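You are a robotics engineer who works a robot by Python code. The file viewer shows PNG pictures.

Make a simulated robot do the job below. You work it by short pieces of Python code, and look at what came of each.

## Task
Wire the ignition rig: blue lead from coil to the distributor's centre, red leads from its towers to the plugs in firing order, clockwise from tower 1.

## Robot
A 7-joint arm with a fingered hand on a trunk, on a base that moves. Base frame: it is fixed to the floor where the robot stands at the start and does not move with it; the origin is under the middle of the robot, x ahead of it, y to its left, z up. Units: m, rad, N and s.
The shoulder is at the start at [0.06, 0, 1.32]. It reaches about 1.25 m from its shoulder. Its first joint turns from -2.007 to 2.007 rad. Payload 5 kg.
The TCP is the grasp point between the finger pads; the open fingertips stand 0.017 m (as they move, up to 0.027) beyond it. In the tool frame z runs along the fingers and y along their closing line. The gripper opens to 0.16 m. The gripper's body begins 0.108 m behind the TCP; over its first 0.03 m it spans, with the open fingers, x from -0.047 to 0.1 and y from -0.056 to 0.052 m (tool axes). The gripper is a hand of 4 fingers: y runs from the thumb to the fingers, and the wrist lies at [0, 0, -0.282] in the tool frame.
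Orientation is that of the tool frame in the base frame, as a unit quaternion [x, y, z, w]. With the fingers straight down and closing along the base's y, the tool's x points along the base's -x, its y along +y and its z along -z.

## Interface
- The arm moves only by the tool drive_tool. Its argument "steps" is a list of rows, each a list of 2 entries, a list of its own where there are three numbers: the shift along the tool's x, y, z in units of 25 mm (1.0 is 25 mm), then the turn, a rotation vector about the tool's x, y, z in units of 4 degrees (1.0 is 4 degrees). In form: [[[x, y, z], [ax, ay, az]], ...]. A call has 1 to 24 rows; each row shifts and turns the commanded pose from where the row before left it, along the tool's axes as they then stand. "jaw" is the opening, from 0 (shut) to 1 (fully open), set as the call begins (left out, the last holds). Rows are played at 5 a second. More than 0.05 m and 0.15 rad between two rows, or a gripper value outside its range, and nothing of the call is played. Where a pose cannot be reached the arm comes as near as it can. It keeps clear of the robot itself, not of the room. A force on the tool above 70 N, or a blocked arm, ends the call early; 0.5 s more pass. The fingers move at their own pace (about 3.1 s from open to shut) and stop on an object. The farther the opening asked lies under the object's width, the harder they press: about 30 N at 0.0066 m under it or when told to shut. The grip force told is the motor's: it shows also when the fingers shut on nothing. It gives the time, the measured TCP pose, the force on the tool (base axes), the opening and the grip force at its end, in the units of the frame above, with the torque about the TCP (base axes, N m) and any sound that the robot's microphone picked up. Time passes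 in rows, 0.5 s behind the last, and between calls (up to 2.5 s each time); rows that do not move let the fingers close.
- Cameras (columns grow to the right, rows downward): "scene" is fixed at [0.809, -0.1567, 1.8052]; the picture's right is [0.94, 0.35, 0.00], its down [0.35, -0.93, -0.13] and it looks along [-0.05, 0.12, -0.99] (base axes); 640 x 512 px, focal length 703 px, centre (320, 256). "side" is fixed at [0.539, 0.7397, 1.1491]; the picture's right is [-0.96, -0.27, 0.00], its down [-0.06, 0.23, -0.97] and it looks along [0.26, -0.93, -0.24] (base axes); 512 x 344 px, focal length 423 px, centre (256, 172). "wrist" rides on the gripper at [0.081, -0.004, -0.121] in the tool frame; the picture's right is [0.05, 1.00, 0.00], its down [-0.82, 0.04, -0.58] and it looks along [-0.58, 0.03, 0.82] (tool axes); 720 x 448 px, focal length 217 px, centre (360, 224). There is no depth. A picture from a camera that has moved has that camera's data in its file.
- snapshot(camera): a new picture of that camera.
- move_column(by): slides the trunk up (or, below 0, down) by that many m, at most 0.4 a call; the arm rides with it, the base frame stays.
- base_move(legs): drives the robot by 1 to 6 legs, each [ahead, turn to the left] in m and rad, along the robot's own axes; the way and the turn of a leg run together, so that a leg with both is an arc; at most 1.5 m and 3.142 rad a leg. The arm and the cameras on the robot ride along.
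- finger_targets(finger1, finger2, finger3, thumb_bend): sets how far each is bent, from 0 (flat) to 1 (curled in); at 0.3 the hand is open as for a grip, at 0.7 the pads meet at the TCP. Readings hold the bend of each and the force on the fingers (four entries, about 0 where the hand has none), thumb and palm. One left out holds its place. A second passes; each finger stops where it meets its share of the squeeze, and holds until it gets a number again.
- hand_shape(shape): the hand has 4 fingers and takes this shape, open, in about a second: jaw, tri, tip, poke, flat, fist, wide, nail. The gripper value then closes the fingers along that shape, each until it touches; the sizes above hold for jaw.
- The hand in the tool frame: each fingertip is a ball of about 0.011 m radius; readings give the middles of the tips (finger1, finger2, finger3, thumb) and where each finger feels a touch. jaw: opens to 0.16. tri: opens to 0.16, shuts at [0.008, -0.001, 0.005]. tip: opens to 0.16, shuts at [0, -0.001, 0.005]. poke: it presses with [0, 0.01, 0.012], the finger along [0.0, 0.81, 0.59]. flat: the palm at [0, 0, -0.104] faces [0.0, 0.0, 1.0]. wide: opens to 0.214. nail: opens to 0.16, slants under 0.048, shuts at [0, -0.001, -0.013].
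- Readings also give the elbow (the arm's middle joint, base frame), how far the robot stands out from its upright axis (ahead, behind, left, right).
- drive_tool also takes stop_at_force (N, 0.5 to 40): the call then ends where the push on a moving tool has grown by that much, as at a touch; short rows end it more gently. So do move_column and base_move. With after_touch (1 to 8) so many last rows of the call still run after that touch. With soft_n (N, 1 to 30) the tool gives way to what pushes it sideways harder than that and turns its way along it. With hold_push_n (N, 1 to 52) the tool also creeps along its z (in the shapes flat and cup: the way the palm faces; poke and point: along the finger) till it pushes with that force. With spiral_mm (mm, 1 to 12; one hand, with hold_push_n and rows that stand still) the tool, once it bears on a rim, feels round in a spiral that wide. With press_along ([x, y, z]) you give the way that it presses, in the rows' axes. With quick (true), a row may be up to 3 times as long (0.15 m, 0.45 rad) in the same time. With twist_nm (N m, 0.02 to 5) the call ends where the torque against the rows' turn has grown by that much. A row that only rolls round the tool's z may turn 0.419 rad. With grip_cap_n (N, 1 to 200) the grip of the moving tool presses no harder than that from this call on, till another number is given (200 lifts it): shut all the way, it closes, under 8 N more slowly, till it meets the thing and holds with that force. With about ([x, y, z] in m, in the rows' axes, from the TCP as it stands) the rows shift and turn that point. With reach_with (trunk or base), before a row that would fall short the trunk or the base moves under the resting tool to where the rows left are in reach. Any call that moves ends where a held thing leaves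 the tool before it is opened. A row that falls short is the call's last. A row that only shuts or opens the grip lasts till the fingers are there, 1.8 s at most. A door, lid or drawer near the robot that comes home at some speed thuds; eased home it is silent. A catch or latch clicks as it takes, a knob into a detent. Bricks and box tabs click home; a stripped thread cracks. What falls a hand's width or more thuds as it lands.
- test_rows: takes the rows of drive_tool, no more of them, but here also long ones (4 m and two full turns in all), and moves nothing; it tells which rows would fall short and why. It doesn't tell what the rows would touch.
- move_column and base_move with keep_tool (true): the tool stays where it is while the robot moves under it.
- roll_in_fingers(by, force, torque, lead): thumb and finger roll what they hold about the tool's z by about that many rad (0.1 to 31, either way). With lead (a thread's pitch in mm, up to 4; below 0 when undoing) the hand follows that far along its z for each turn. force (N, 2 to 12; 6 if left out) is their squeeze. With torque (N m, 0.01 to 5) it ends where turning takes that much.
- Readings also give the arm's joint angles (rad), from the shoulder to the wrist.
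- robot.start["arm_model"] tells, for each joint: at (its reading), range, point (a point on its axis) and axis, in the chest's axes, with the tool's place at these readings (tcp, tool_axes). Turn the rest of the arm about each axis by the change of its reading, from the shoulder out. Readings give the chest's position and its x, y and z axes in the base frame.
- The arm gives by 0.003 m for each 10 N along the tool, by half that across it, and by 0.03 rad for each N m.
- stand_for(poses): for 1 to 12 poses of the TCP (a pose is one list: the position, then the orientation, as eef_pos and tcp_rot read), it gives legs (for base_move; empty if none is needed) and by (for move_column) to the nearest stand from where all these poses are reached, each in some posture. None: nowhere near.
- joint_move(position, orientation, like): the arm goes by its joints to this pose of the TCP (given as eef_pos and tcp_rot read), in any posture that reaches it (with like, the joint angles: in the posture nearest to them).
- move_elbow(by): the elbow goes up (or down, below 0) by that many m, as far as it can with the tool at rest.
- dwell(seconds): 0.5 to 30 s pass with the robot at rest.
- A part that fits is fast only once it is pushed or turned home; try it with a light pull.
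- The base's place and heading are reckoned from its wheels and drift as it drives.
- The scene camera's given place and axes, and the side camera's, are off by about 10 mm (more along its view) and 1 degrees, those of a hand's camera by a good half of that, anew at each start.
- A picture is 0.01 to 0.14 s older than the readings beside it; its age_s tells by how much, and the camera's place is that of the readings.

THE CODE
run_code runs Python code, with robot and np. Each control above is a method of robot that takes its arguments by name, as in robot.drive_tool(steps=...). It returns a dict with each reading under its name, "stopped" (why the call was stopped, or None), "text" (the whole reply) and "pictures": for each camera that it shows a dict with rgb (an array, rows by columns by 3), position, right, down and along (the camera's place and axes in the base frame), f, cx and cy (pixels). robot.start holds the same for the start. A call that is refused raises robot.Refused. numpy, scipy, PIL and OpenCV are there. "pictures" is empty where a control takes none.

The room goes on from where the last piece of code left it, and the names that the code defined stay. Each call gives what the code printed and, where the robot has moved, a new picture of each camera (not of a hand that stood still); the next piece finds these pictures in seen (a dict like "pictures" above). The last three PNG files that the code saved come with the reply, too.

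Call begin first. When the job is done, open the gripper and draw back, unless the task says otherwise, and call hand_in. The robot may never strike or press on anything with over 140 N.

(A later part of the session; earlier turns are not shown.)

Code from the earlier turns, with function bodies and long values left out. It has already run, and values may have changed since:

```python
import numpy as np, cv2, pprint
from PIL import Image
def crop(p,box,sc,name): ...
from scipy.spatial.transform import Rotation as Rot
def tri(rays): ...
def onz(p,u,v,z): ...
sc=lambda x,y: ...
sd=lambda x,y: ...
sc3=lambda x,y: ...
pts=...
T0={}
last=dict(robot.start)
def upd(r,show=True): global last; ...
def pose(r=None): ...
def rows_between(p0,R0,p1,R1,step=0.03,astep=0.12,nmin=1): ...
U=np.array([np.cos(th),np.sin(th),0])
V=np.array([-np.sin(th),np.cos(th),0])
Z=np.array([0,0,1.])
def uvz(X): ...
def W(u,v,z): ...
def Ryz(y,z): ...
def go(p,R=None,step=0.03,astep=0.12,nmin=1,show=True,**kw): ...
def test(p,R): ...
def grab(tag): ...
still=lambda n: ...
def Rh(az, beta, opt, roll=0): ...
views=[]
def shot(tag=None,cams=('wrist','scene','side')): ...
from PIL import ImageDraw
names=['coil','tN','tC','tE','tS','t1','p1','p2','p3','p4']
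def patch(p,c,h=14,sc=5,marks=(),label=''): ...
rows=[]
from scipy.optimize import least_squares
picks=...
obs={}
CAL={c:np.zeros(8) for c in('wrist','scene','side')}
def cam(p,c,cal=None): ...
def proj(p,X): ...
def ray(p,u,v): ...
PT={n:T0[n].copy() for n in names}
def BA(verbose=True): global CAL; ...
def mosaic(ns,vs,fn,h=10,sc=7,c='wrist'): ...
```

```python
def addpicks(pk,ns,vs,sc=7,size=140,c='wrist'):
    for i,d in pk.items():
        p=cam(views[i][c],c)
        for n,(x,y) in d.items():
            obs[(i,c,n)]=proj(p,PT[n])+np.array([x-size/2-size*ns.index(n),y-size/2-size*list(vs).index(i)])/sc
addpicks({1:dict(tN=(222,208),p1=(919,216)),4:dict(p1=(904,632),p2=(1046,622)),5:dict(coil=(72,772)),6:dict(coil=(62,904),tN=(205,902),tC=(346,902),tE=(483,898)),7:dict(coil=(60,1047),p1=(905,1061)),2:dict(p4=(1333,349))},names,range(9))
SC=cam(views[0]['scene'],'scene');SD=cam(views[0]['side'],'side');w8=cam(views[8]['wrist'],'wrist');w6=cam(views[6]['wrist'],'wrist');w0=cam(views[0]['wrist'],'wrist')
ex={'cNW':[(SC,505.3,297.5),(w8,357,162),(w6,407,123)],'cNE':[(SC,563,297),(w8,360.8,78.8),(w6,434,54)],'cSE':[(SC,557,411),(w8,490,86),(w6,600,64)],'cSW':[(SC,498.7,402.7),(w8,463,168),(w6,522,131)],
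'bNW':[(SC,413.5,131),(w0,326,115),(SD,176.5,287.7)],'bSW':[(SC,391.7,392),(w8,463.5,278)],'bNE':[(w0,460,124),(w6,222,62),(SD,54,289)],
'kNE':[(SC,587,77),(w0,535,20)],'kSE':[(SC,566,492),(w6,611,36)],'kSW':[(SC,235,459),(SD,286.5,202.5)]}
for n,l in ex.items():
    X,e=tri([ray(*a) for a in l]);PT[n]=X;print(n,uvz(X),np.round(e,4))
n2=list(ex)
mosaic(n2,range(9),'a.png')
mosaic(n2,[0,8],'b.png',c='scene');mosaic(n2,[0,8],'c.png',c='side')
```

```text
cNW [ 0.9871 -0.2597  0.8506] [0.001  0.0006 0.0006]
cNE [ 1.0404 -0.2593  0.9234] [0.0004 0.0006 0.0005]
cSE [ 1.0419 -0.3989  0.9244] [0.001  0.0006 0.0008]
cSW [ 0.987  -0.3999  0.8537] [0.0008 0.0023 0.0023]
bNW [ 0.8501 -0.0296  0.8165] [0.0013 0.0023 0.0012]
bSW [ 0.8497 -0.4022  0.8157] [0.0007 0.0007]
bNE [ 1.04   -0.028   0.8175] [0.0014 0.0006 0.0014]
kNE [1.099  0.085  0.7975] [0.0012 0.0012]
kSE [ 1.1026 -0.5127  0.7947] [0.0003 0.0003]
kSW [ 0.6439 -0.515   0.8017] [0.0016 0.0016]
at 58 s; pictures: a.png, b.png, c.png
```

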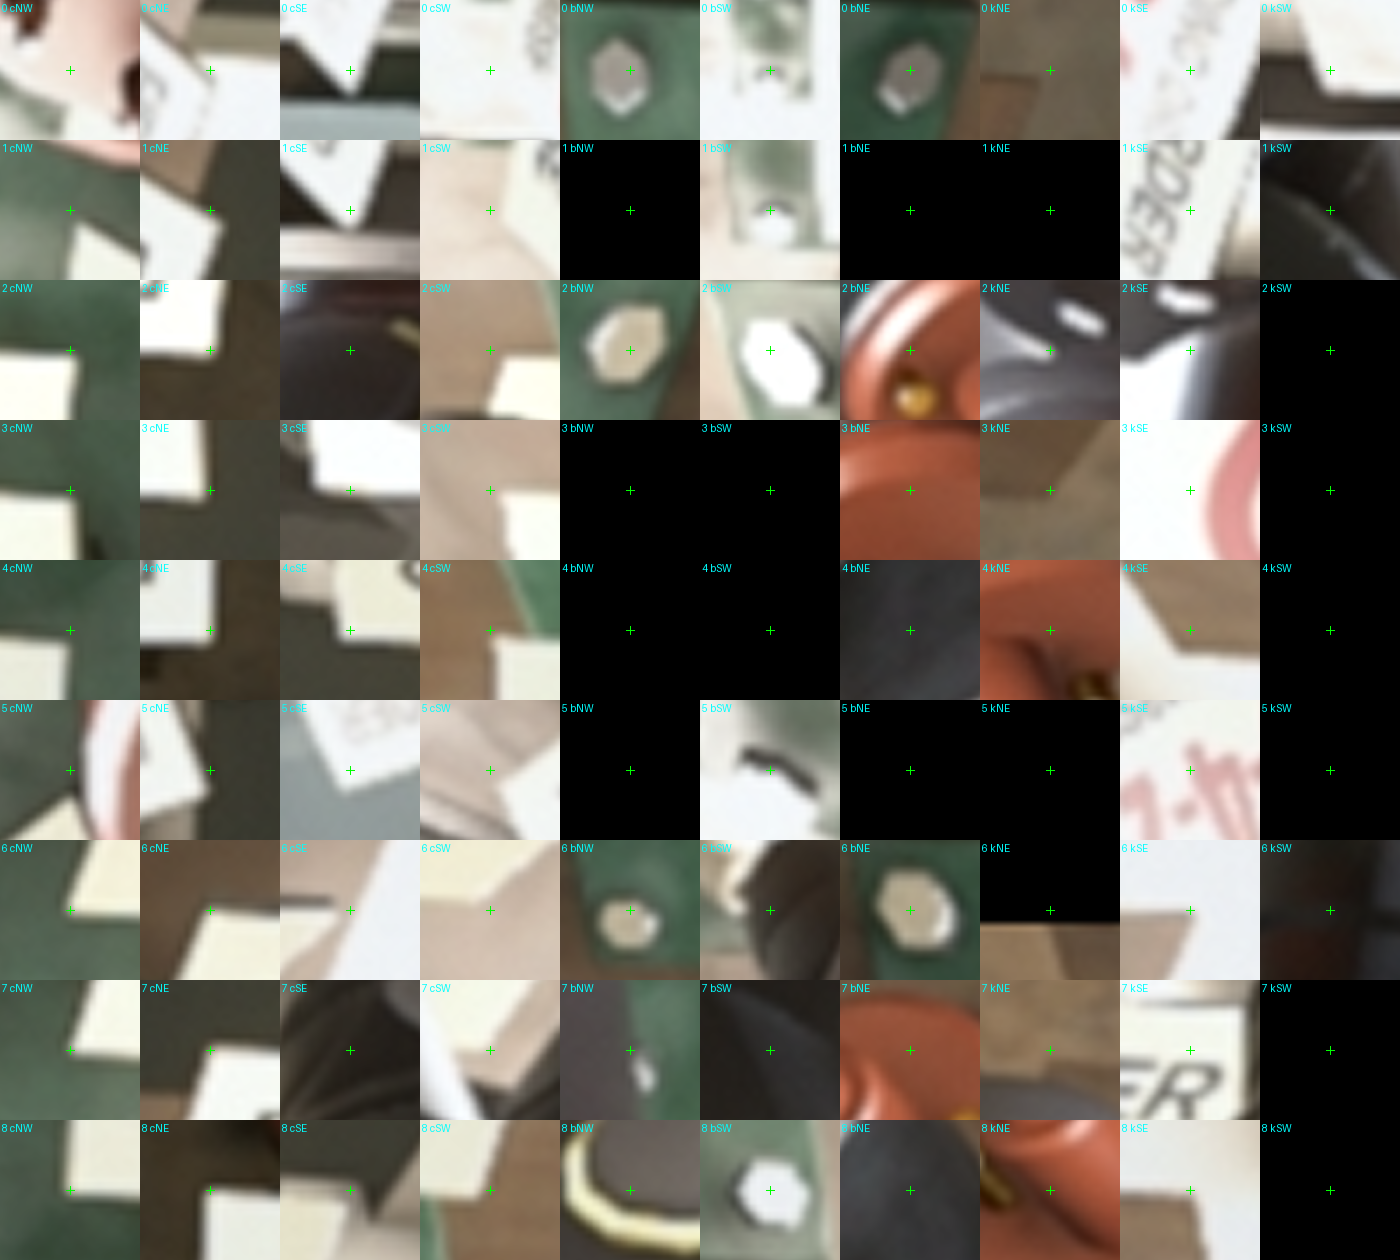

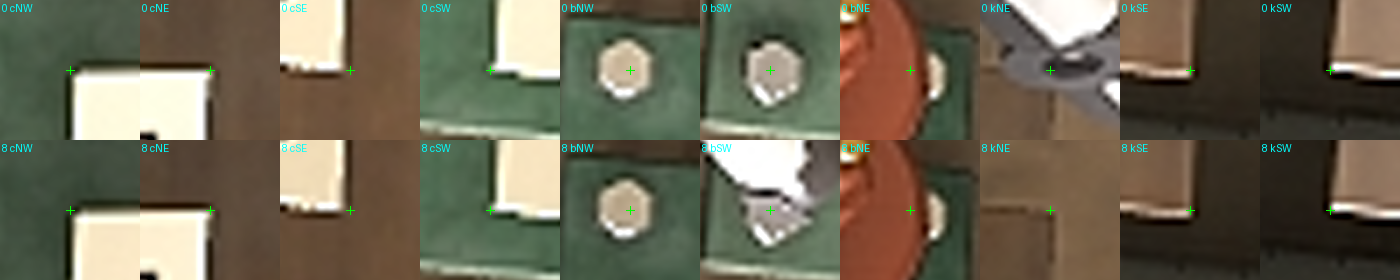

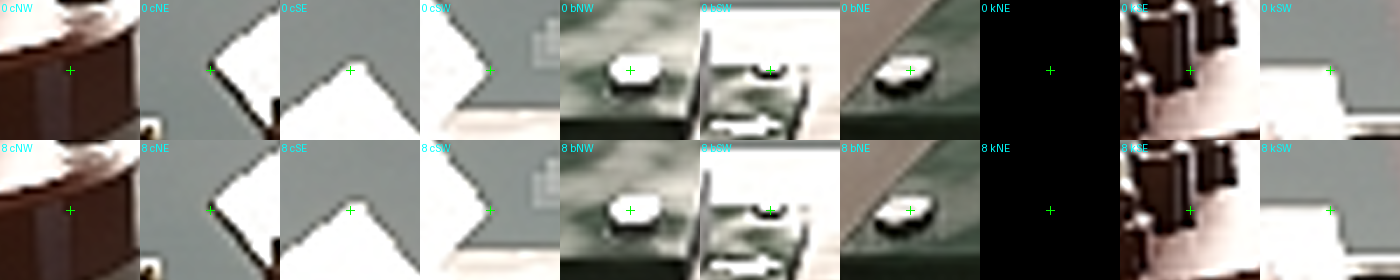

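```python
addpicks({0:dict(cSE=(351,97),bNW=(620,74),bNE=(912,73),kNE=(1036,77),kSW=(1325,92)),
1:dict(cNW=(77,224),cNE=(222,222),cSE=(352,232),bSW=(771,225)),
2:dict(cNW=(78,358),cNE=(217,356),cSW=(502,356),bNW=(632,344),bSW=(778,358)),
3:dict(cNW=(75,498),cNE=(206,496),cSE=(315,490),cSW=(503,491)),
4:dict(cNW=(67,643),cNE=(213,643),cSE=(338,640),cSW=(494,639)),
5:dict(cNE=(209,795),cSE=(343,794)),
6:dict(cNW=(66,911),cNE=(205,910),cSE=(336,905),cSW=(480,904),bNW=(626,925),bNE=(912,908),kSE=(1198,912)),
7:dict(cNW=(70,1052),cNE=(206,1046),cSW=(485,1050)),
8:dict(cNW=(66,1194),cNE=(205,1193),cSE=(349,1202),cSW=(481,1199),bSW=(773,1193),kSE=(1198,1196))},n2,range(9))
addpicks({8:dict(cNW=(73,212),cNE=(209,210),cSE=(343,212),cSW=(495,215),bNW=(626,207),kNE=(1053,211),kSE=(1192,217),kSW=(1329,213)),0:dict(bSW=(774,70))},n2,[0,8],c='scene')
addpicks({0:dict(cNE=(214,66),cSE=(357,59),cSW=(490,70),bNW=(635,66),bNE=(904,68),kSW=(1336,66))},n2,[0,8],c='side')
BA()
def tipsW(r):
    p,R=pose(r);return np.array(r['fingertips'])@R.T+p
def circ(p,X,rad,n=48):
    d=X-p['position'];L=np.linalg.norm(d);d=d/L;a=np.cross(d,[0.3,0.5,0.8]);a/=np.linalg.norm(a);b=np.cross(d,a)
    t=np.linspace(0,2*np.pi,n)[:,None];return proj(p,X+rad*(a*np.cos(t)+b*np.sin(t)))
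def overlay(p,box,sc,lines=(),marks=(),fn=None):
    box=[int(round(b)) for b in box]
    im=Image.fromarray(p['rgb']).crop(box);im=im.resize((int(im.width*sc),int(im.height*sc)),Image.BICUBIC);d=ImageDraw.Draw(im)
    for L in lines:
        L=(np.array(L)-box[:2])*sc;d.line([tuple(x) for x in L],fill=(0,255,0))
    for m in marks:
        x,y=(np.array(m)-box[:2])*sc;d.line([x-5,y,x+5,y],fill=(255,255,0));d.line([x,y-5,x,y+5],fill=(255,255,0))
    if fn:im.save(fn)
    return np.array(im)
upd(robot.drive_tool(steps=still(14),jaw=0.12));v=shot('j')
def showtips(v,c,fn,h=40,sc=8):
    p=cam(v[c],c);T=tipsW(v['r']);x=proj(p,(T[1]+T[3])/2)
    overlay(p,(x[0]-h*1.5,x[1]-h,x[0]+h*1.5,x[1]+h),sc,[circ(p,t,0.011) for t in T],fn=fn)
showtips(v,'wrist','a.png');showtips(v,'scene','b.png');showtips(v,'side','c.png')
```

```text
wrist [ 0.0042  0.0008  0.0047  0.0002 -0.0051 -0.013   0.006  -0.0007] 
   sd [0.0003 0.0004 0.0007 0.0016 0.0011 0.001  0.0031 0.0014]
scene [ 0.0137 -0.0052  0.0055  0.0034 -0.007  -0.0098  0.0003 -0.001 ] 
   sd [0.0047 0.0036 0.0036 0.0036 0.005  0.0019 0.003  0.0179]
side [-0.0005 -0.0031 -0.0071 -0.0009 -0.0009  0.0061  0.0004  0.0018] 
   sd [0.0029 0.0033 0.0052 0.0035 0.0029 0.0038 0.003  0.0215]
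bNE [ 1.0417 -0.0276  0.8161] [0.0006 0.0006 0.001 ]
bNW [ 0.8482 -0.0292  0.8166] [0.0004 0.0005 0.001 ]
bSW [ 0.8504 -0.4022  0.8152] [0.0005 0.0009 0.0018]
cNE [ 1.0404 -0.2588  0.9244] [0.0004 0.0003 0.0006]
cNW [ 0.988  -0.2595  0.8503] [0.0004 0.0003 0.0008]
cSE [ 1.0409 -0.3993  0.9257] [0.0007 0.0005 0.0007]
cSW [ 0.9887 -0.4003  0.8511] [0.0005 0.0005 0.0008]
coil [ 0.9905 -0.06    0.9448] [0.0003 0.0003 0.0004]
kNE [1.0995 0.086  0.7949] [0.0019 0.0015 0.004 ]
kSE [ 1.1032 -0.5143  0.7961] [0.0013 0.0011 0.0016]
kSW [ 0.6434 -0.5168  0.8012] [0.001  0.0014 0.0018]
p1 [ 0.8861 -0.1401  0.8984] [0.0003 0.0003 0.0007]
p2 [ 0.8864 -0.2099  0.9005] [0.0003 0.0002 0.0006]
p3 [ 0.8869 -0.2793  0.8992] [0.0004 0.0004 0.0008]
p4 [ 0.8868 -0.3494  0.9008] [0.0005 0.0005 0.0009]
t1 [ 0.9552 -0.1751  0.9288] [0.0003 0.0002 0.0005]
tC [ 0.9909 -0.1748  0.9368] [0.0003 0.0002 0.0004]
tE [ 1.0269 -0.175   0.9288] [0.0004 0.0003 0.0005]
tN [ 0.9906 -0.1391  0.9291] [0.0003 0.0002 0.0004]
tS [ 0.9913 -0.211   0.9278] [0.0004 0.0003 0.0005]
(0, 'scene') 11 mean [0.01 0.04] rms 0.16
(0, 'side') 16 mean [ 0.   -0.03] rms 0.27
(0, 'wrist') 10 mean [-0.09  0.2 ] rms 0.54
(1, 'wrist') 11 mean [-1.02 -0.98] rms 1.12
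(2, 'wrist') 14 mean [-0.52  0.94] rms 0.91
(3, 'wrist') 10 mean [0.32 0.49] rms 0.59
(4, 'wrist') 14 mean [ 0.17 -0.04] rms 0.53
(5, 'wrist') 8 mean [ 0.19 -1.92] rms 1.47
(6, 'wrist') 16 mean [0.19 0.33] rms 0.67
(7, 'wrist') 11 mean [0.49 0.02] rms 0.55
(8, 'scene') 8 mean [-0.01 -0.09] rms 0.2
(8, 'wrist') 15 mean [ 0.09 -0.23] rms 0.38
[((0, 'wrist', 'tS'), array([0.1, 2.2])), ((1, 'wrist', 'tC'), array([-1.7, -2. ])), ((1, 'wrist', 'tE'), array([-1.2, -1.5])), ((1, 'wrist', 'tS'), array([-1.2, -1.9])), ((1, 'wrist', 't1'), array([-1.3, -0.4])), ((2, 'wrist', 'tC'), array([-0. ,  1.5])), ((2, 'wrist', 'tE'), array([0.2, 1.5])), ((2, 'wrist', 't1'), array([-0.4,  2.2])), ((2, 'wrist', 'p2'), array([-1.,  1.])), ((2, 'wrist', 'p3'), array([-0.9,  1. ])), ((4, 'wrist', 'coil'), array([1. , 1.3])), ((4, 'wrist', 'p3'), array([ 1.3, -0.4])), ((5, 'wrist', 'tN'), array([ 0.3, -1.8])), ((5, 'wrist', 'tC'), array([ 0.3, -1.5])), ((5, 'wrist', 'tE'), array([ 0.9, -1.1])), ((5, 'wrist', 't1'), array([ 0. , -2.4])), ((5, 'wrist', 'p2'), array([ 0. , -3.5])), ((7, 'wrist', 't1'), array([1.3, 0.4])), ((1, 'wrist', 'tN'), array([-1.4, -0.4])), ((5, 'wrist', 'coil'), array([-0.2, -1.9])), ((1, 'wrist', 'cNW'), array([-0.6, -1.3])), ((1, 'wrist', 'cNE'), array([-1.1, -1.1])), ((2, 'wrist', 'cNE'), array([-1.2,  0.6])), ((3, 'wrist', 'cSE'), array([1.5, 0.5])), ((5, 'wrist', 'cNE'), array([ 0.1, -1.9])), ((5, 'wrist', 'cSE'), array([ 0.1, -1.4])), ((6, 'wrist', 'cSE'), array([2.5, 1.7])), ((8, 'wrist', 'cSE'), array([ 0.6, -1.3]))]
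t 63.9 pos [0.9055, -0.0217, 0.9612] F [-1.0, 0.2, 0.1] Tq [-0.01, -0.01, -0.02] open 0.0196 grip 0.1  
    mean force [-0.06, -0.08, -0.01]
    joints allow a turn about the tool's z of [5.061, -2.793]
at 64 s; pictures: scene, wrist, side, a.png, b.png, c.png
```

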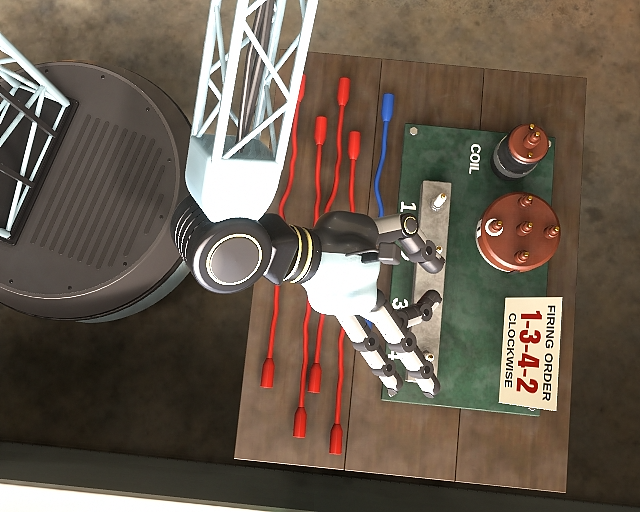

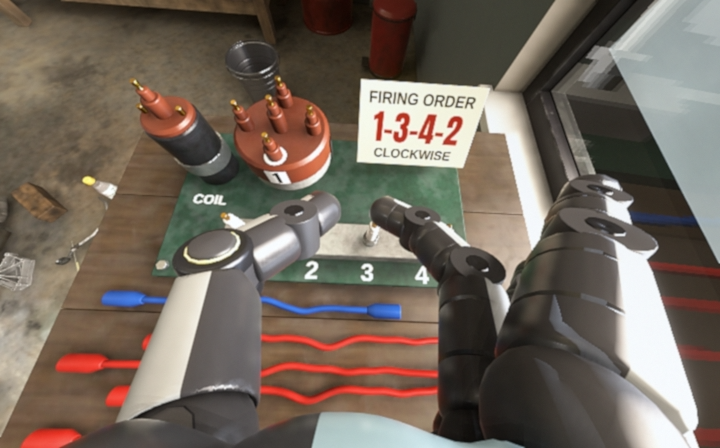

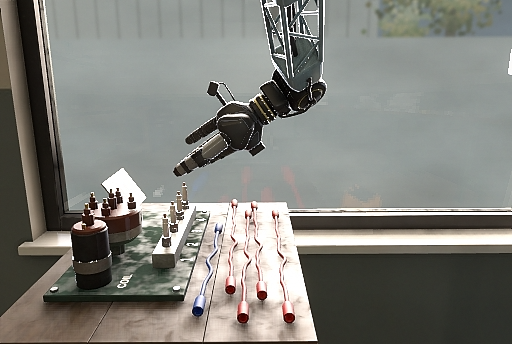

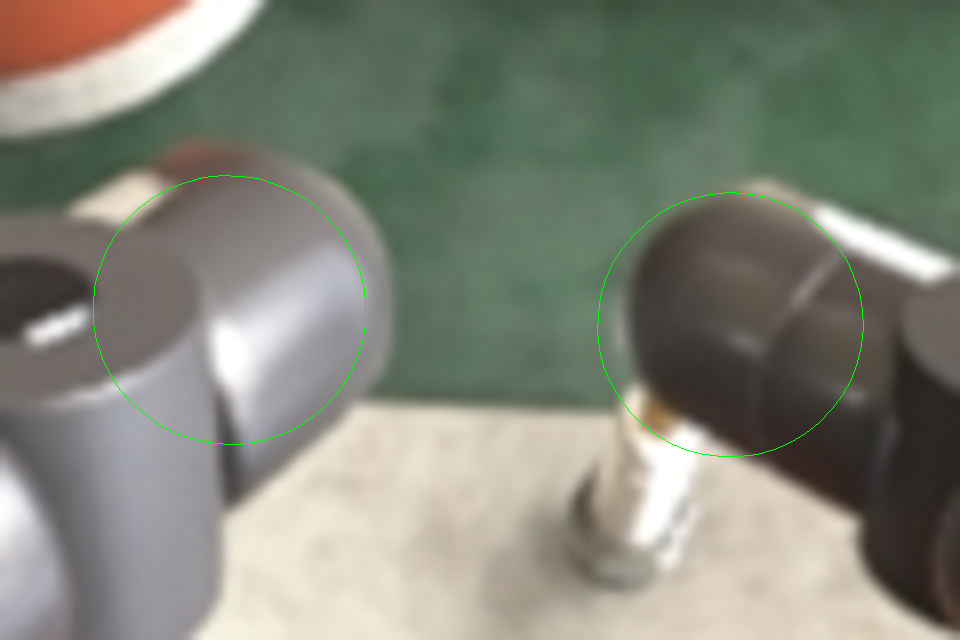

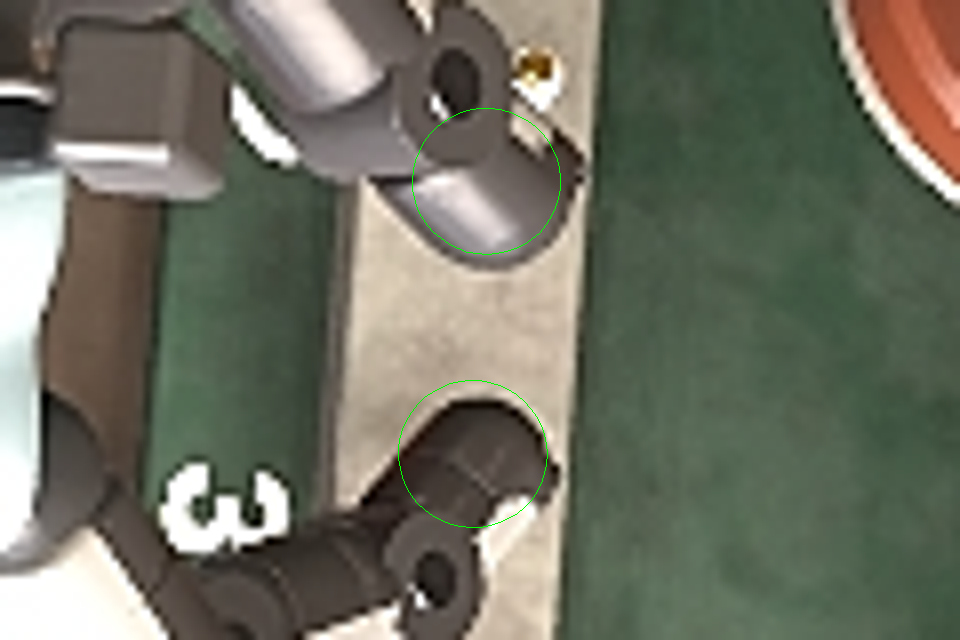

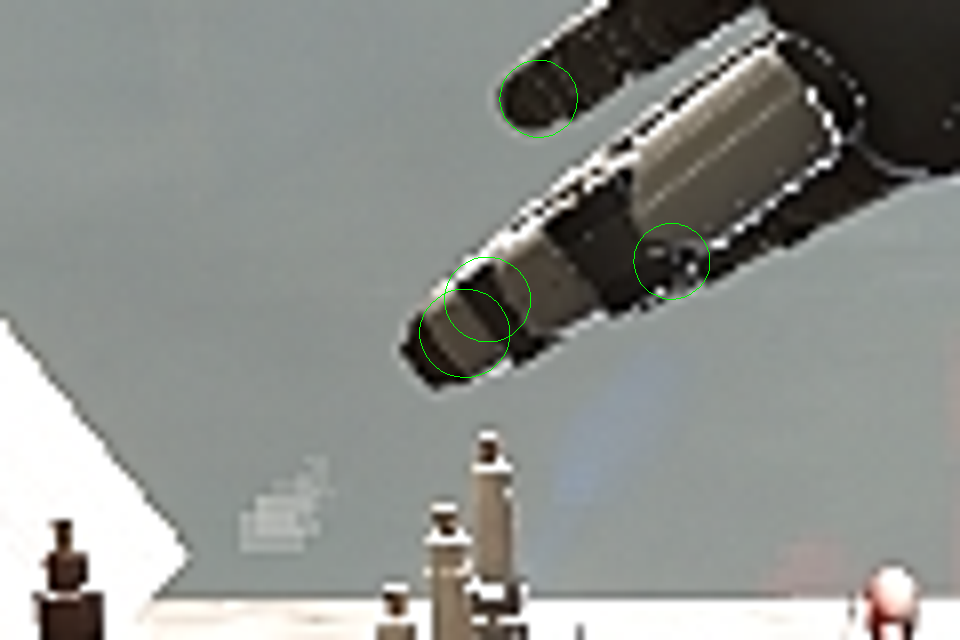

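```python
SC=cam(views[0]['scene'],'scene');SD=cam(views[0]['side'],'side')
for k in ['blueN','r4N','r3N','r2N','r1N']:
    X,e=tri([ray(SC,*pts[k][0]),ray(SD,*pts[k][1])]);print(k,uvz(X),np.round(e,4))
for k,(a,b) in dict(blueN=((476,160),(467,243)),blueS=((407,870),(416,787)),r1S=((110,1041),(119,955)),r2S=((207,1191),(214,1103)),r3S=((252,1057),(260,970)),r4S=((316,1242),(322,1153))).items():
    A_,B_=onz(SC,*sc3(*a),0.809),onz(SC,*sc3(*b),0.809);print(k,uvz(A_),uvz(B_),np.linalg.norm(A_-B_))
go(W(0.82,-0.12,1.03),Rh(180,20,'up'),jaw=0.25,show=False);print(last['joint angles'],last['elbow'])
print(test(W(0.807,0.0,0.90),Rh(270,35,'down')))
go(W(0.807,0.0,0.98),Rh(270,10,'down'),show=False);print(last['joint angles'],last['elbow'])
go(W(0.807,0.0,0.885),Rh(270,35,'down'));print(last['joint angles'],last['elbow'])
v=shot('pre1')
```

```text
blueN [0.8072 0.0257 0.8103] [0.0003 0.0003]
r4N [ 0.7636 -0.0367  0.8104] [0.0005 0.0005]
r3N [0.7409 0.0436 0.8102] [0.0005 0.0005]
r2N [ 0.7131 -0.019   0.8099] [0.0004 0.0004]
r1N [0.6751 0.0431 0.8102] [0.0003 0.0003]
blueN [0.8076 0.0262 0.809 ] [ 0.8071 -0.0161  0.809 ] 0.042357967929733335
blueS [ 0.807  -0.3213  0.809 ] [ 0.8075 -0.2822  0.809 ] 0.03905170136310165
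r1S [ 0.678  -0.4139  0.809 ] [ 0.6776 -0.3744  0.809 ] 0.039548206090836854
r2S [ 0.7299 -0.4765  0.809 ] [ 0.7289 -0.4368  0.809 ] 0.03964867281544908
r3S [ 0.7441 -0.4143  0.809 ] [ 0.7436 -0.3744  0.809 ] 0.03990119688592689
r4S [ 0.7819 -0.4938  0.809 ] [ 0.7806 -0.454   0.809 ] 0.03982209428928266
[-1.033, 1.094, -1.161, 2.142, 1.752, 0.908, 0.127] [0.4637, 0.3712, 1.5393]
every row is in reach
fingertips at the last pose, as now bent (base frame): [[0.667, 0.147, 0.893], [0.747, 0.207, 0.895], [0.653, 0.193, 0.929], [0.807, 0.222, 0.896]]
[-1.052, 1.175, -1.08, 1.936, 1.426, 1.143, 2.114] [0.4645, 0.3872, 1.4991]
t 70.7 pos [0.7773, 0.2155, 0.8844] F [0.2, -0.4, 0.2] Tq [-0.02, 0.0, -0.01] open 0.0401 grip 0.2  
    joints allow a turn about the tool's z of [1.047, -4.887]
[-0.714, 1.286, -0.81, 1.822, 1.635, 1.365, 1.834] [0.5895, 0.297, 1.4385]
at 71 s; pictures: scene, wrist, side
```

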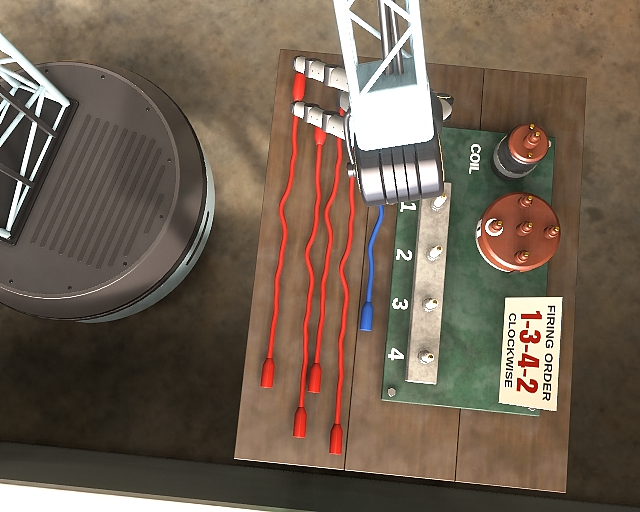

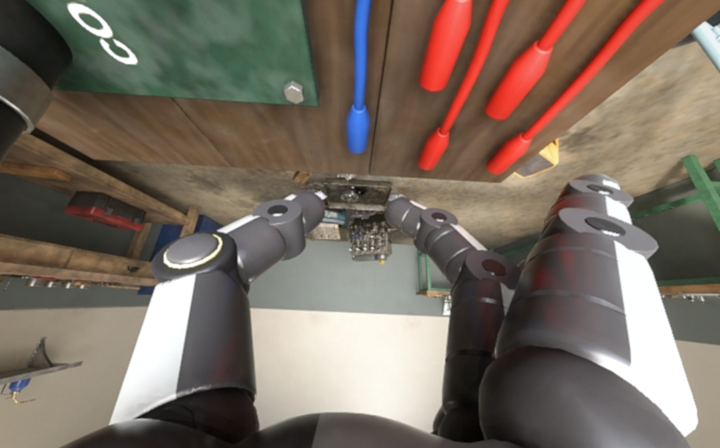

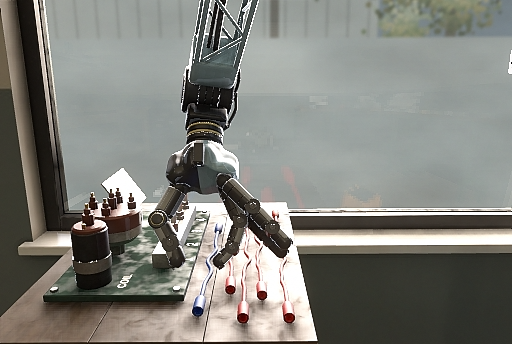

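```python
PROF=[(0,0.0088),(0.028,0.0088),(0.040,0.005)]
def bootpts(c,a,prof=None,n=36):
    a=np.array(a)/np.linalg.norm(a);e=np.cross(a,[0.3,0.5,0.8]);e/=np.linalg.norm(e);g=np.cross(a,e)
    t=np.linspace(0,2*np.pi,n)[:,None]
    return [np.array(c)-a*s_+r_*(e*np.cos(t)+g*np.sin(t)) for s_,r_ in (prof or PROF)]
def bootlines(p,c,a,prof=None):
    rings=[proj(p,x) for x in bootpts(c,a,prof)]
    H=cv2.convexHull(np.vstack(rings).astype(np.float32))[:,0,:]
    return [np.vstack([H,H[:1]]),rings[0]]
B0={'blueN':(W(0.8073,0.0257,0.81),V),'r4N':(W(0.7636,-0.0367,0.81),V),'r3N':(W(0.7409,0.0436,0.81),V),'r2N':(W(0.7131,-0.019,0.81),V),'r1N':(W(0.6751,0.0431,0.81),V)}
p=cam(v['wrist'],'wrist')
overlay(p,(320,0,570,190),5.5,sum([bootlines(p,*b) for b in B0.values()],[]),fn='a.png')
p=cam(views[2]['wrist'],'wrist')
overlay(p,(500,10,590,60),14,bootlines(p,*B0['blueN']),fn='b.png')
overlay(SC,(280,60,410,170),9,sum([bootlines(SC,*b) for b in B0.values()],[]),fn='c.png');
```

```text
at 71 s; pictures: a.png, b.png, c.png
```

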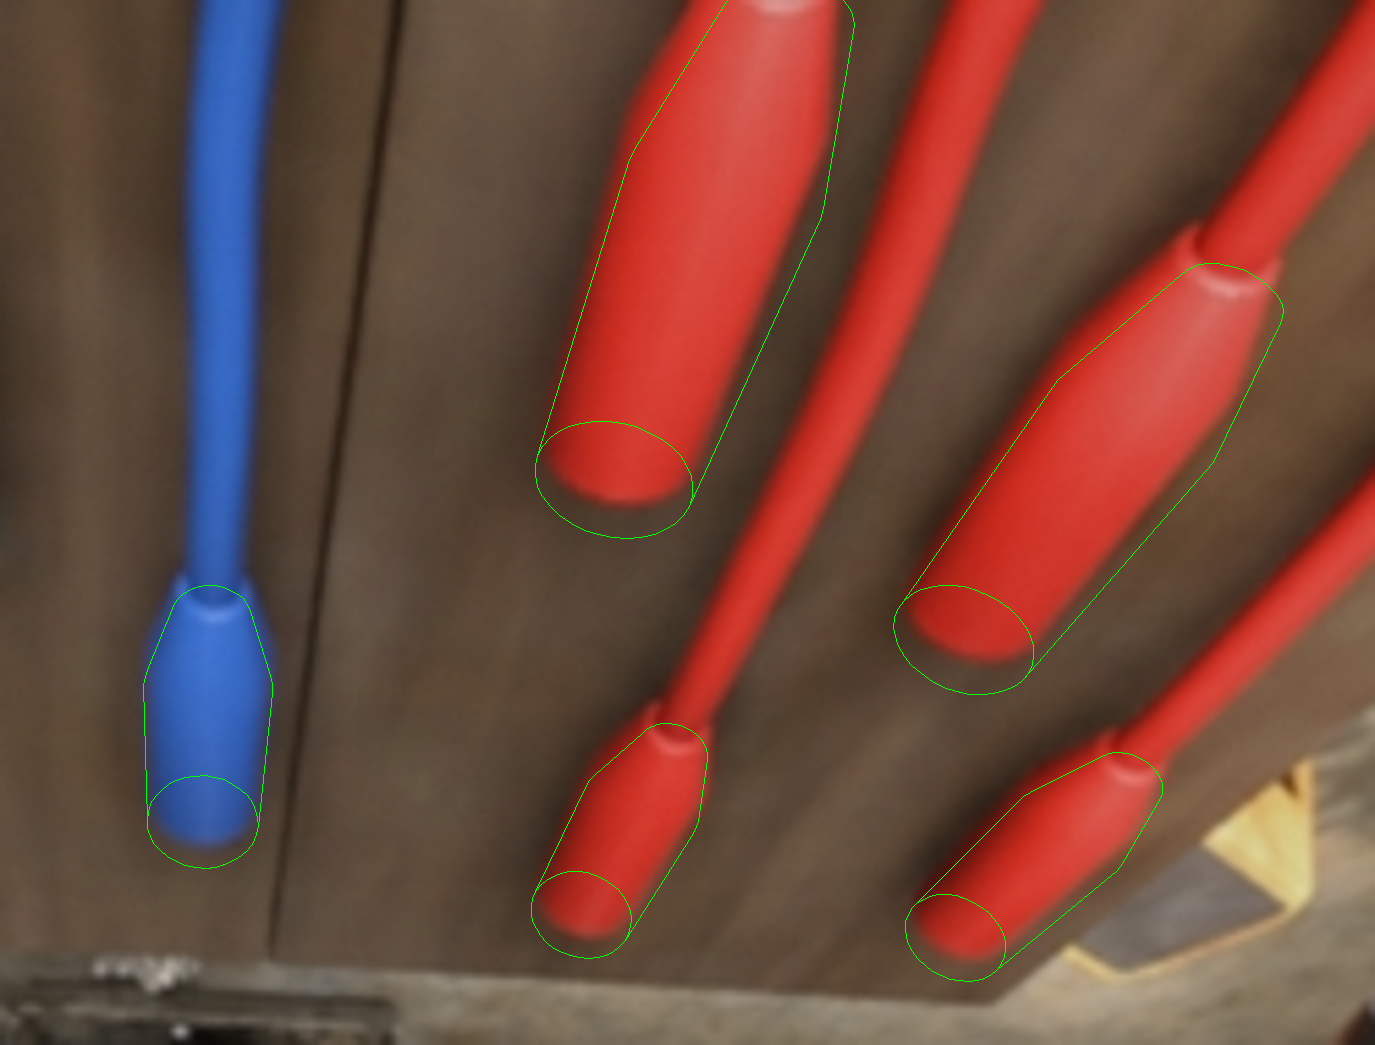

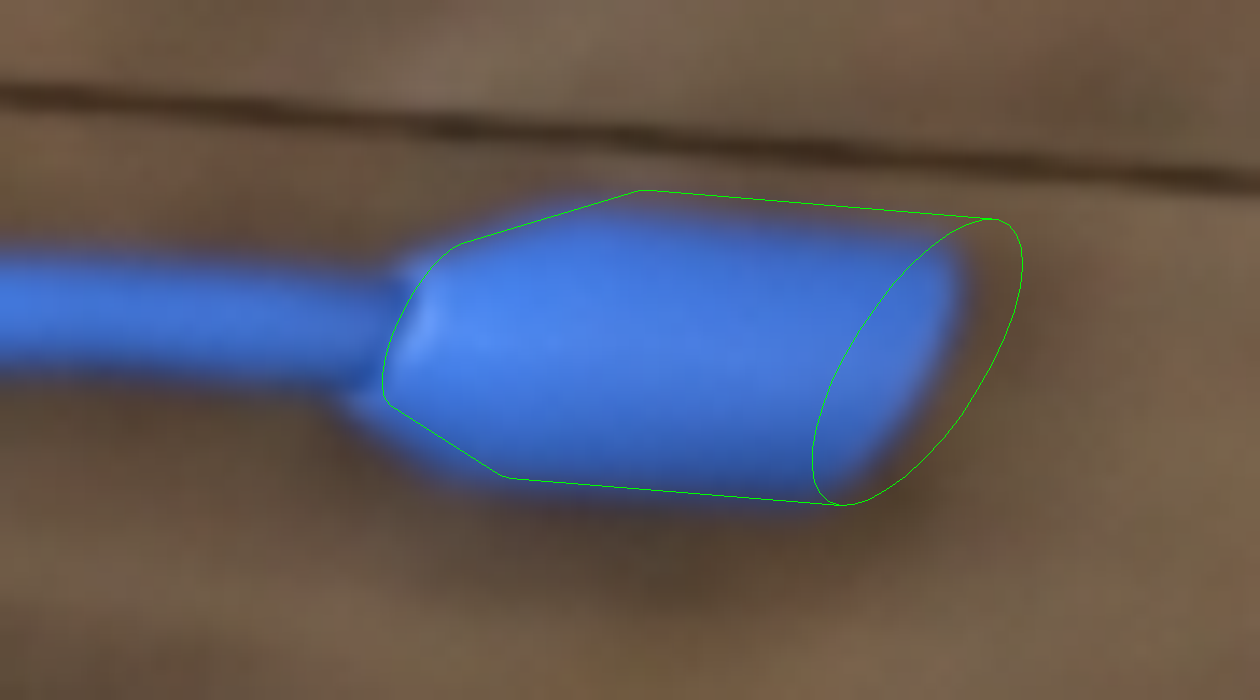

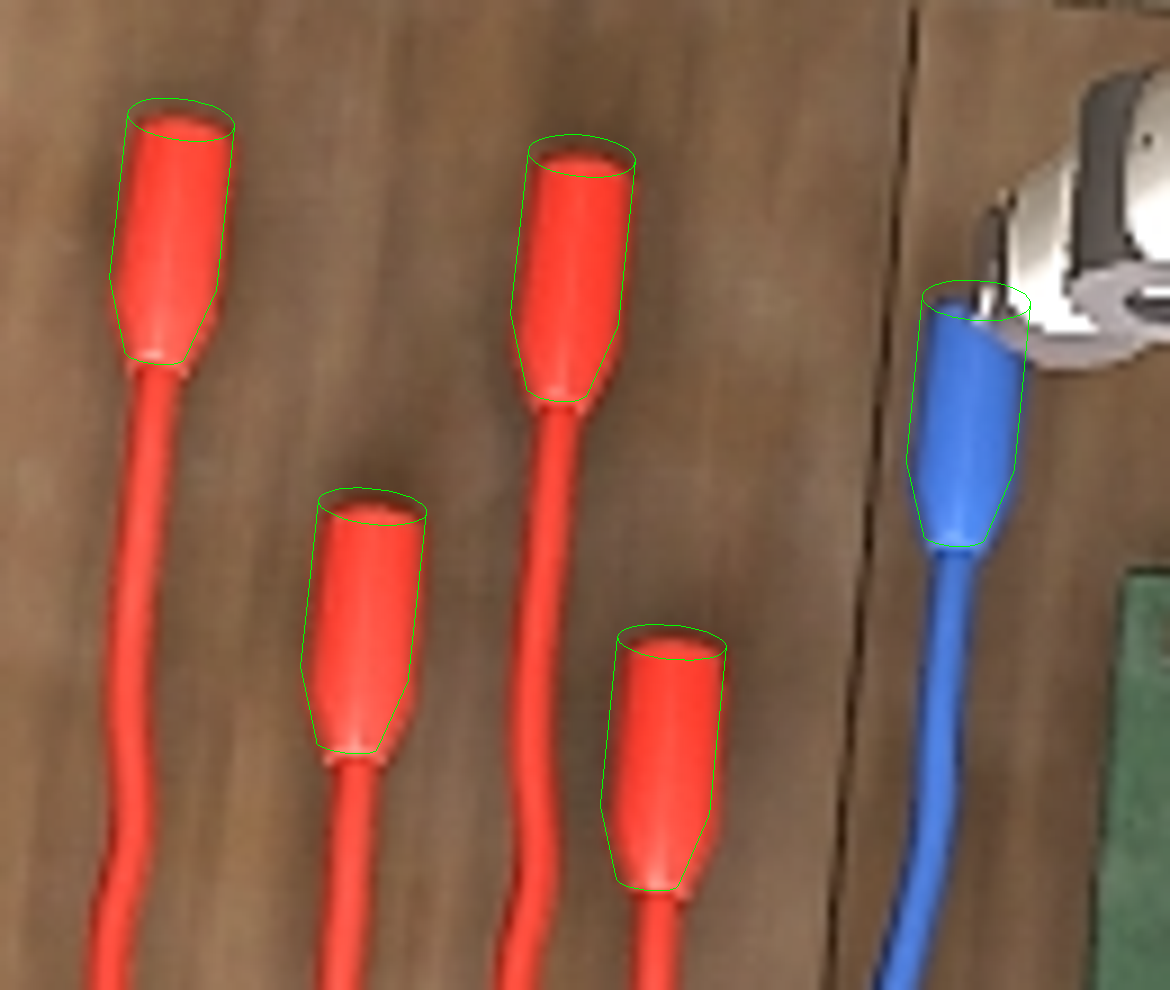

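```python
from scipy.ndimage import map_coordinates
def iscol(c,col):
    c=np.asarray(c,float);R_,G_,B_=c[...,0],c[...,1],c[...,2]
    if col=='blue': return (B_>1.45*R_)&(B_>1.2*G_)&(B_-R_>22)
    return (R_>2.1*G_)&(R_>2.1*B_)&(R_>50)&(G_-B_<0.13*R_)
def outline(p,c,a,prof=None,n=90):
    H=bootlines(p,c,a,prof)[0].astype(float);d=np.r_[0,np.cumsum(np.linalg.norm(np.diff(H,axis=0),axis=1))]
    t=(np.arange(n)+.5)/n*d[-1];g=lambda t:np.c_[np.interp(t%d[-1],d,H[:,0]),np.interp(t%d[-1],d,H[:,1])]
    P=g(t);T=g(t+.7)-g(t-.7);N=np.c_[T[:,1],-T[:,0]];N/=np.linalg.norm(N,axis=1)[:,None]
    if ((P-P.mean(0))*N).sum()<0:N=-N
    return P,N
def edges(p,c,a,col,w=3.5,prof=None,skip=None):
    P,N=outline(p,c,a,prof);s_=np.linspace(-w,w,int(8*w)+1)
    Q=P[:,None,:]+N[:,None,:]*s_[None,:,None]
    im=p['rgb'].astype(float)
    C=np.stack([map_coordinates(im[...,k],[Q[...,1]-.5,Q[...,0]-.5],order=1,mode='nearest') for k in range(3)],-1)
    ok=iscol(C[:,:3].mean(1),col)&~iscol(C[:,-3:].mean(1),col)
    ch=(C[...,2]-C[...,0]) if col=='blue' else (C[...,0]-C[...,1])
    g=-np.gradient(ch,axis=1);g=np.clip(g-0.4*g.max(1,keepdims=True),0,None)
    off=(g*s_).sum(1)/(g.sum(1)+1e-9);E=P+N*off[:,None]
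    if skip is not None: ok&=~skip(E)
    return E[ok],N[ok]
def supp(p,c,a,E,N,prof=None):
    X=proj(p,np.vstack(bootpts(c,a,prof,60)))
    return (X@N.T).max(0)-(E*N).sum(1)
def fitboot(ps,c,a,col,fixz=None,prior=None,ws=(6,4,3,3),skips=None,flat=False):
    c=np.array(c,float);a=np.array(a,float);a/=np.linalg.norm(a)
    e1=np.cross(a,[0.3,0.5,0.8]);e1/=np.linalg.norm(e1);e2=np.cross(a,e1);x=np.zeros(5)
    def un(x): b=a+x[3]*e1+x[4]*e2;return c+x[:3],b/np.linalg.norm(b)
    for w in ws:
        Es=[edges(p,*un(x),col,w,skip=skips[i] if skips else None) for i,p in enumerate(ps)]
        def f(x):
            cc,aa=un(x);r=[supp(p,cc,aa,*E)/0.5 for p,E in zip(ps,Es) if len(E[0])]+[x[:3]/0.01,x[3:]/0.3]
            if fixz is not None:r.append([(cc[2]-0.02*aa[2]-fixz)/0.0001])
            if flat:r.append([aa[2]/0.003])
            if prior is not None:r.append(prior(cc,aa))
            return np.concatenate(r)
        o=least_squares(f,x,loss='soft_l1',x_scale=[.001]*3+[.05]*2);x=o.x
    cc,aa=un(x)
    return cc,aa,Es,[round(float(np.median(np.abs(supp(p,cc,aa,*E)))),2) if len(E[0]) else None for p,E in zip(ps,Es)]
SCc=cam(views[8]['scene'],'scene');pw=cam(v['wrist'],'wrist')
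for k in B0:
    col='blue' if k[0]=='b' else 'red'
    c,a,Es,res=fitboot([pw,SCc,SD,cam(views[0]['wrist'],'wrist')],B0[k][0]-0.003*V,V,col);B0[k]=(c,a);print(k,uvz(c),uvz(a),[len(E[0]) for E in Es],res)
# profile from the two nearest boots
def f(x):
    prof=[(0,x[0]),(x[1],x[2]),(x[3],x[4])];r=[]
    for j,k in enumerate(['r4N','r2N','blueN']):
        for p,E in zip([pw,SCc],EE[k]): r.append(supp(p,B0[k][0]+x[5+3*j:8+3*j],B0[k][1],*E,prof))
    return np.concatenate(r)
EE={k:[edges(p,*B0[k],'blue' if k[0]=='b' else 'red',3) for p in(pw,SCc)] for k in B0}
o=least_squares(f,[.0088,.028,.0088,.04,.005]+[0]*9,loss='soft_l1',f_scale=.4,x_scale=.001);print(o.x)
overlay(pw,(320,0,570,190),5.5,sum([bootlines(pw,*b) for b in B0.values()],[]),np.vstack([EE[k][0][0] for k in B0]),fn='a.png');
```

```text
blueN [0.8075 0.023  0.8084] [0.0002 1.     0.0051] [84, 85, 45, 83] [0.67, 0.3, 0.42, 0.36]
r4N [ 0.7647 -0.0398  0.8087] [-0.0026  0.9993 -0.0364] [76, 85, 38, 59] [1.02, 0.5, 0.6, 0.17]
r3N [0.741  0.0406 0.8079] [-0.0072  0.9997 -0.0231] [83, 85, 38, 77] [0.67, 0.34, 0.75, 0.38]
r2N [ 0.714  -0.0226  0.8082] [-0.0008  0.9998 -0.0187] [76, 85, 43, 62] [0.68, 0.57, 1.14, 0.2]
r1N [0.6746 0.0398 0.8078] [-0.0552  0.9969 -0.0558] [84, 38, 49, 73] [0.77, 0.44, 0.87, 0.39]
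[ 0.0081  0.0294  0.0081  0.0401  0.0046  0.      0.0004  0.0001 -0.      0.0005 -0.0002 -0.0001  0.0001 -0.0001]
at 71 s; pictures: a.png
```

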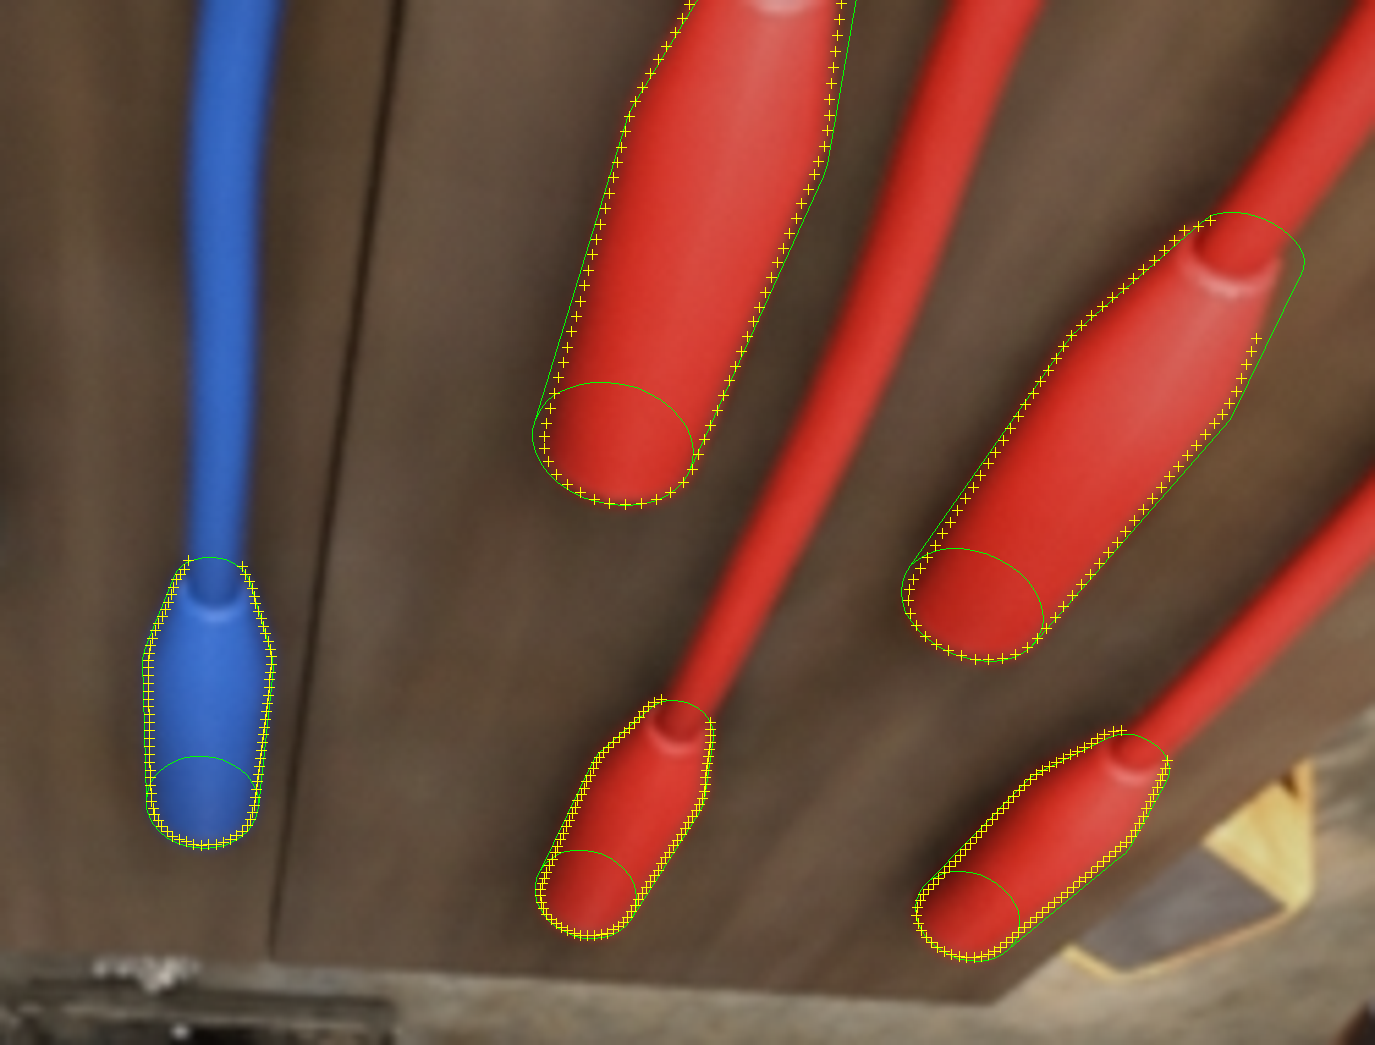

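```python
PROF=[(0,0.0082),(0.029,0.0082),(0.038,0.005)]
PINCH=np.array([0,0,0.005])
def graspR(a,alpha,opt,roll=2):
    # a: opening direction; hand leans over the cable side. opt 'A': camera on the cable side, 'B': on the opening side
    a=np.array(a)/np.linalg.norm(a);up=Z-a*(a@Z);up/=np.linalg.norm(up);al=np.radians(alpha)
    z=-np.cos(al)*up+np.sin(al)*a;x=np.cos(al)*a+np.sin(al)*up
    if opt=='A':x=-x
    R=np.column_stack([x,np.cross(z,x),z])
    ax=np.cross(R[:,1],up);return Rot.from_rotvec(ax*np.radians(roll)).as_matrix()@R
def settle(p,R,n=2,tol=0.0004,**kw):
    for i in range(n):
        p0,R0=pose()
        if np.linalg.norm(p0-p)<tol and Rot.from_matrix(R0.T@R).magnitude()<0.004:break
        go(p,R,show=False,**kw)
c,a=B0['blueN'];a=a*[1,1,0];Rg=graspR(a,35,'A',2)
pg=c-a*0.021;pg[2]=0.812;pg=pg-Rg@PINCH
go(pg+[0,0,0.022],Rg,jaw=0.19,step=0.015);print(uvz(pg+[0,0,0.022]),uvz(last['eef_pos']))
v=shot();p=cam(v['wrist'],'wrist')
c2,a2,Es,res=fitboot([p],c,a,'blue',fixz=0.8084,flat=True);print(uvz(c2),uvz(a2),res)
print([uvz(t) for t in tipsW(last)])
overlay(p,(280,130,440,260),7,bootlines(p,c2,a2),fn='a.png');
```

```text
t 72.6 pos [0.7791, 0.2115, 0.8373] F [-0.2, -0.2, 0.9] Tq [-0.01, -0.02, 0.01] open 0.0299 grip 0.0  
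    joints allow a turn about the tool's z of [1.047, -4.887]
[ 0.8077 -0.0009  0.8381] [ 0.8073 -0.0016  0.8373]
[0.8082 0.0248 0.8085] [0.0128 0.9999 0.0044] [0.18]
[array([ 0.6824, -0.0345,  0.8368]), array([0.7819, 0.002 , 0.8328]), array([0.6843, 0.0152, 0.8706]), array([0.8348, 0.0008, 0.8329])]
at 73 s; pictures: scene, wrist, side, a.png
```

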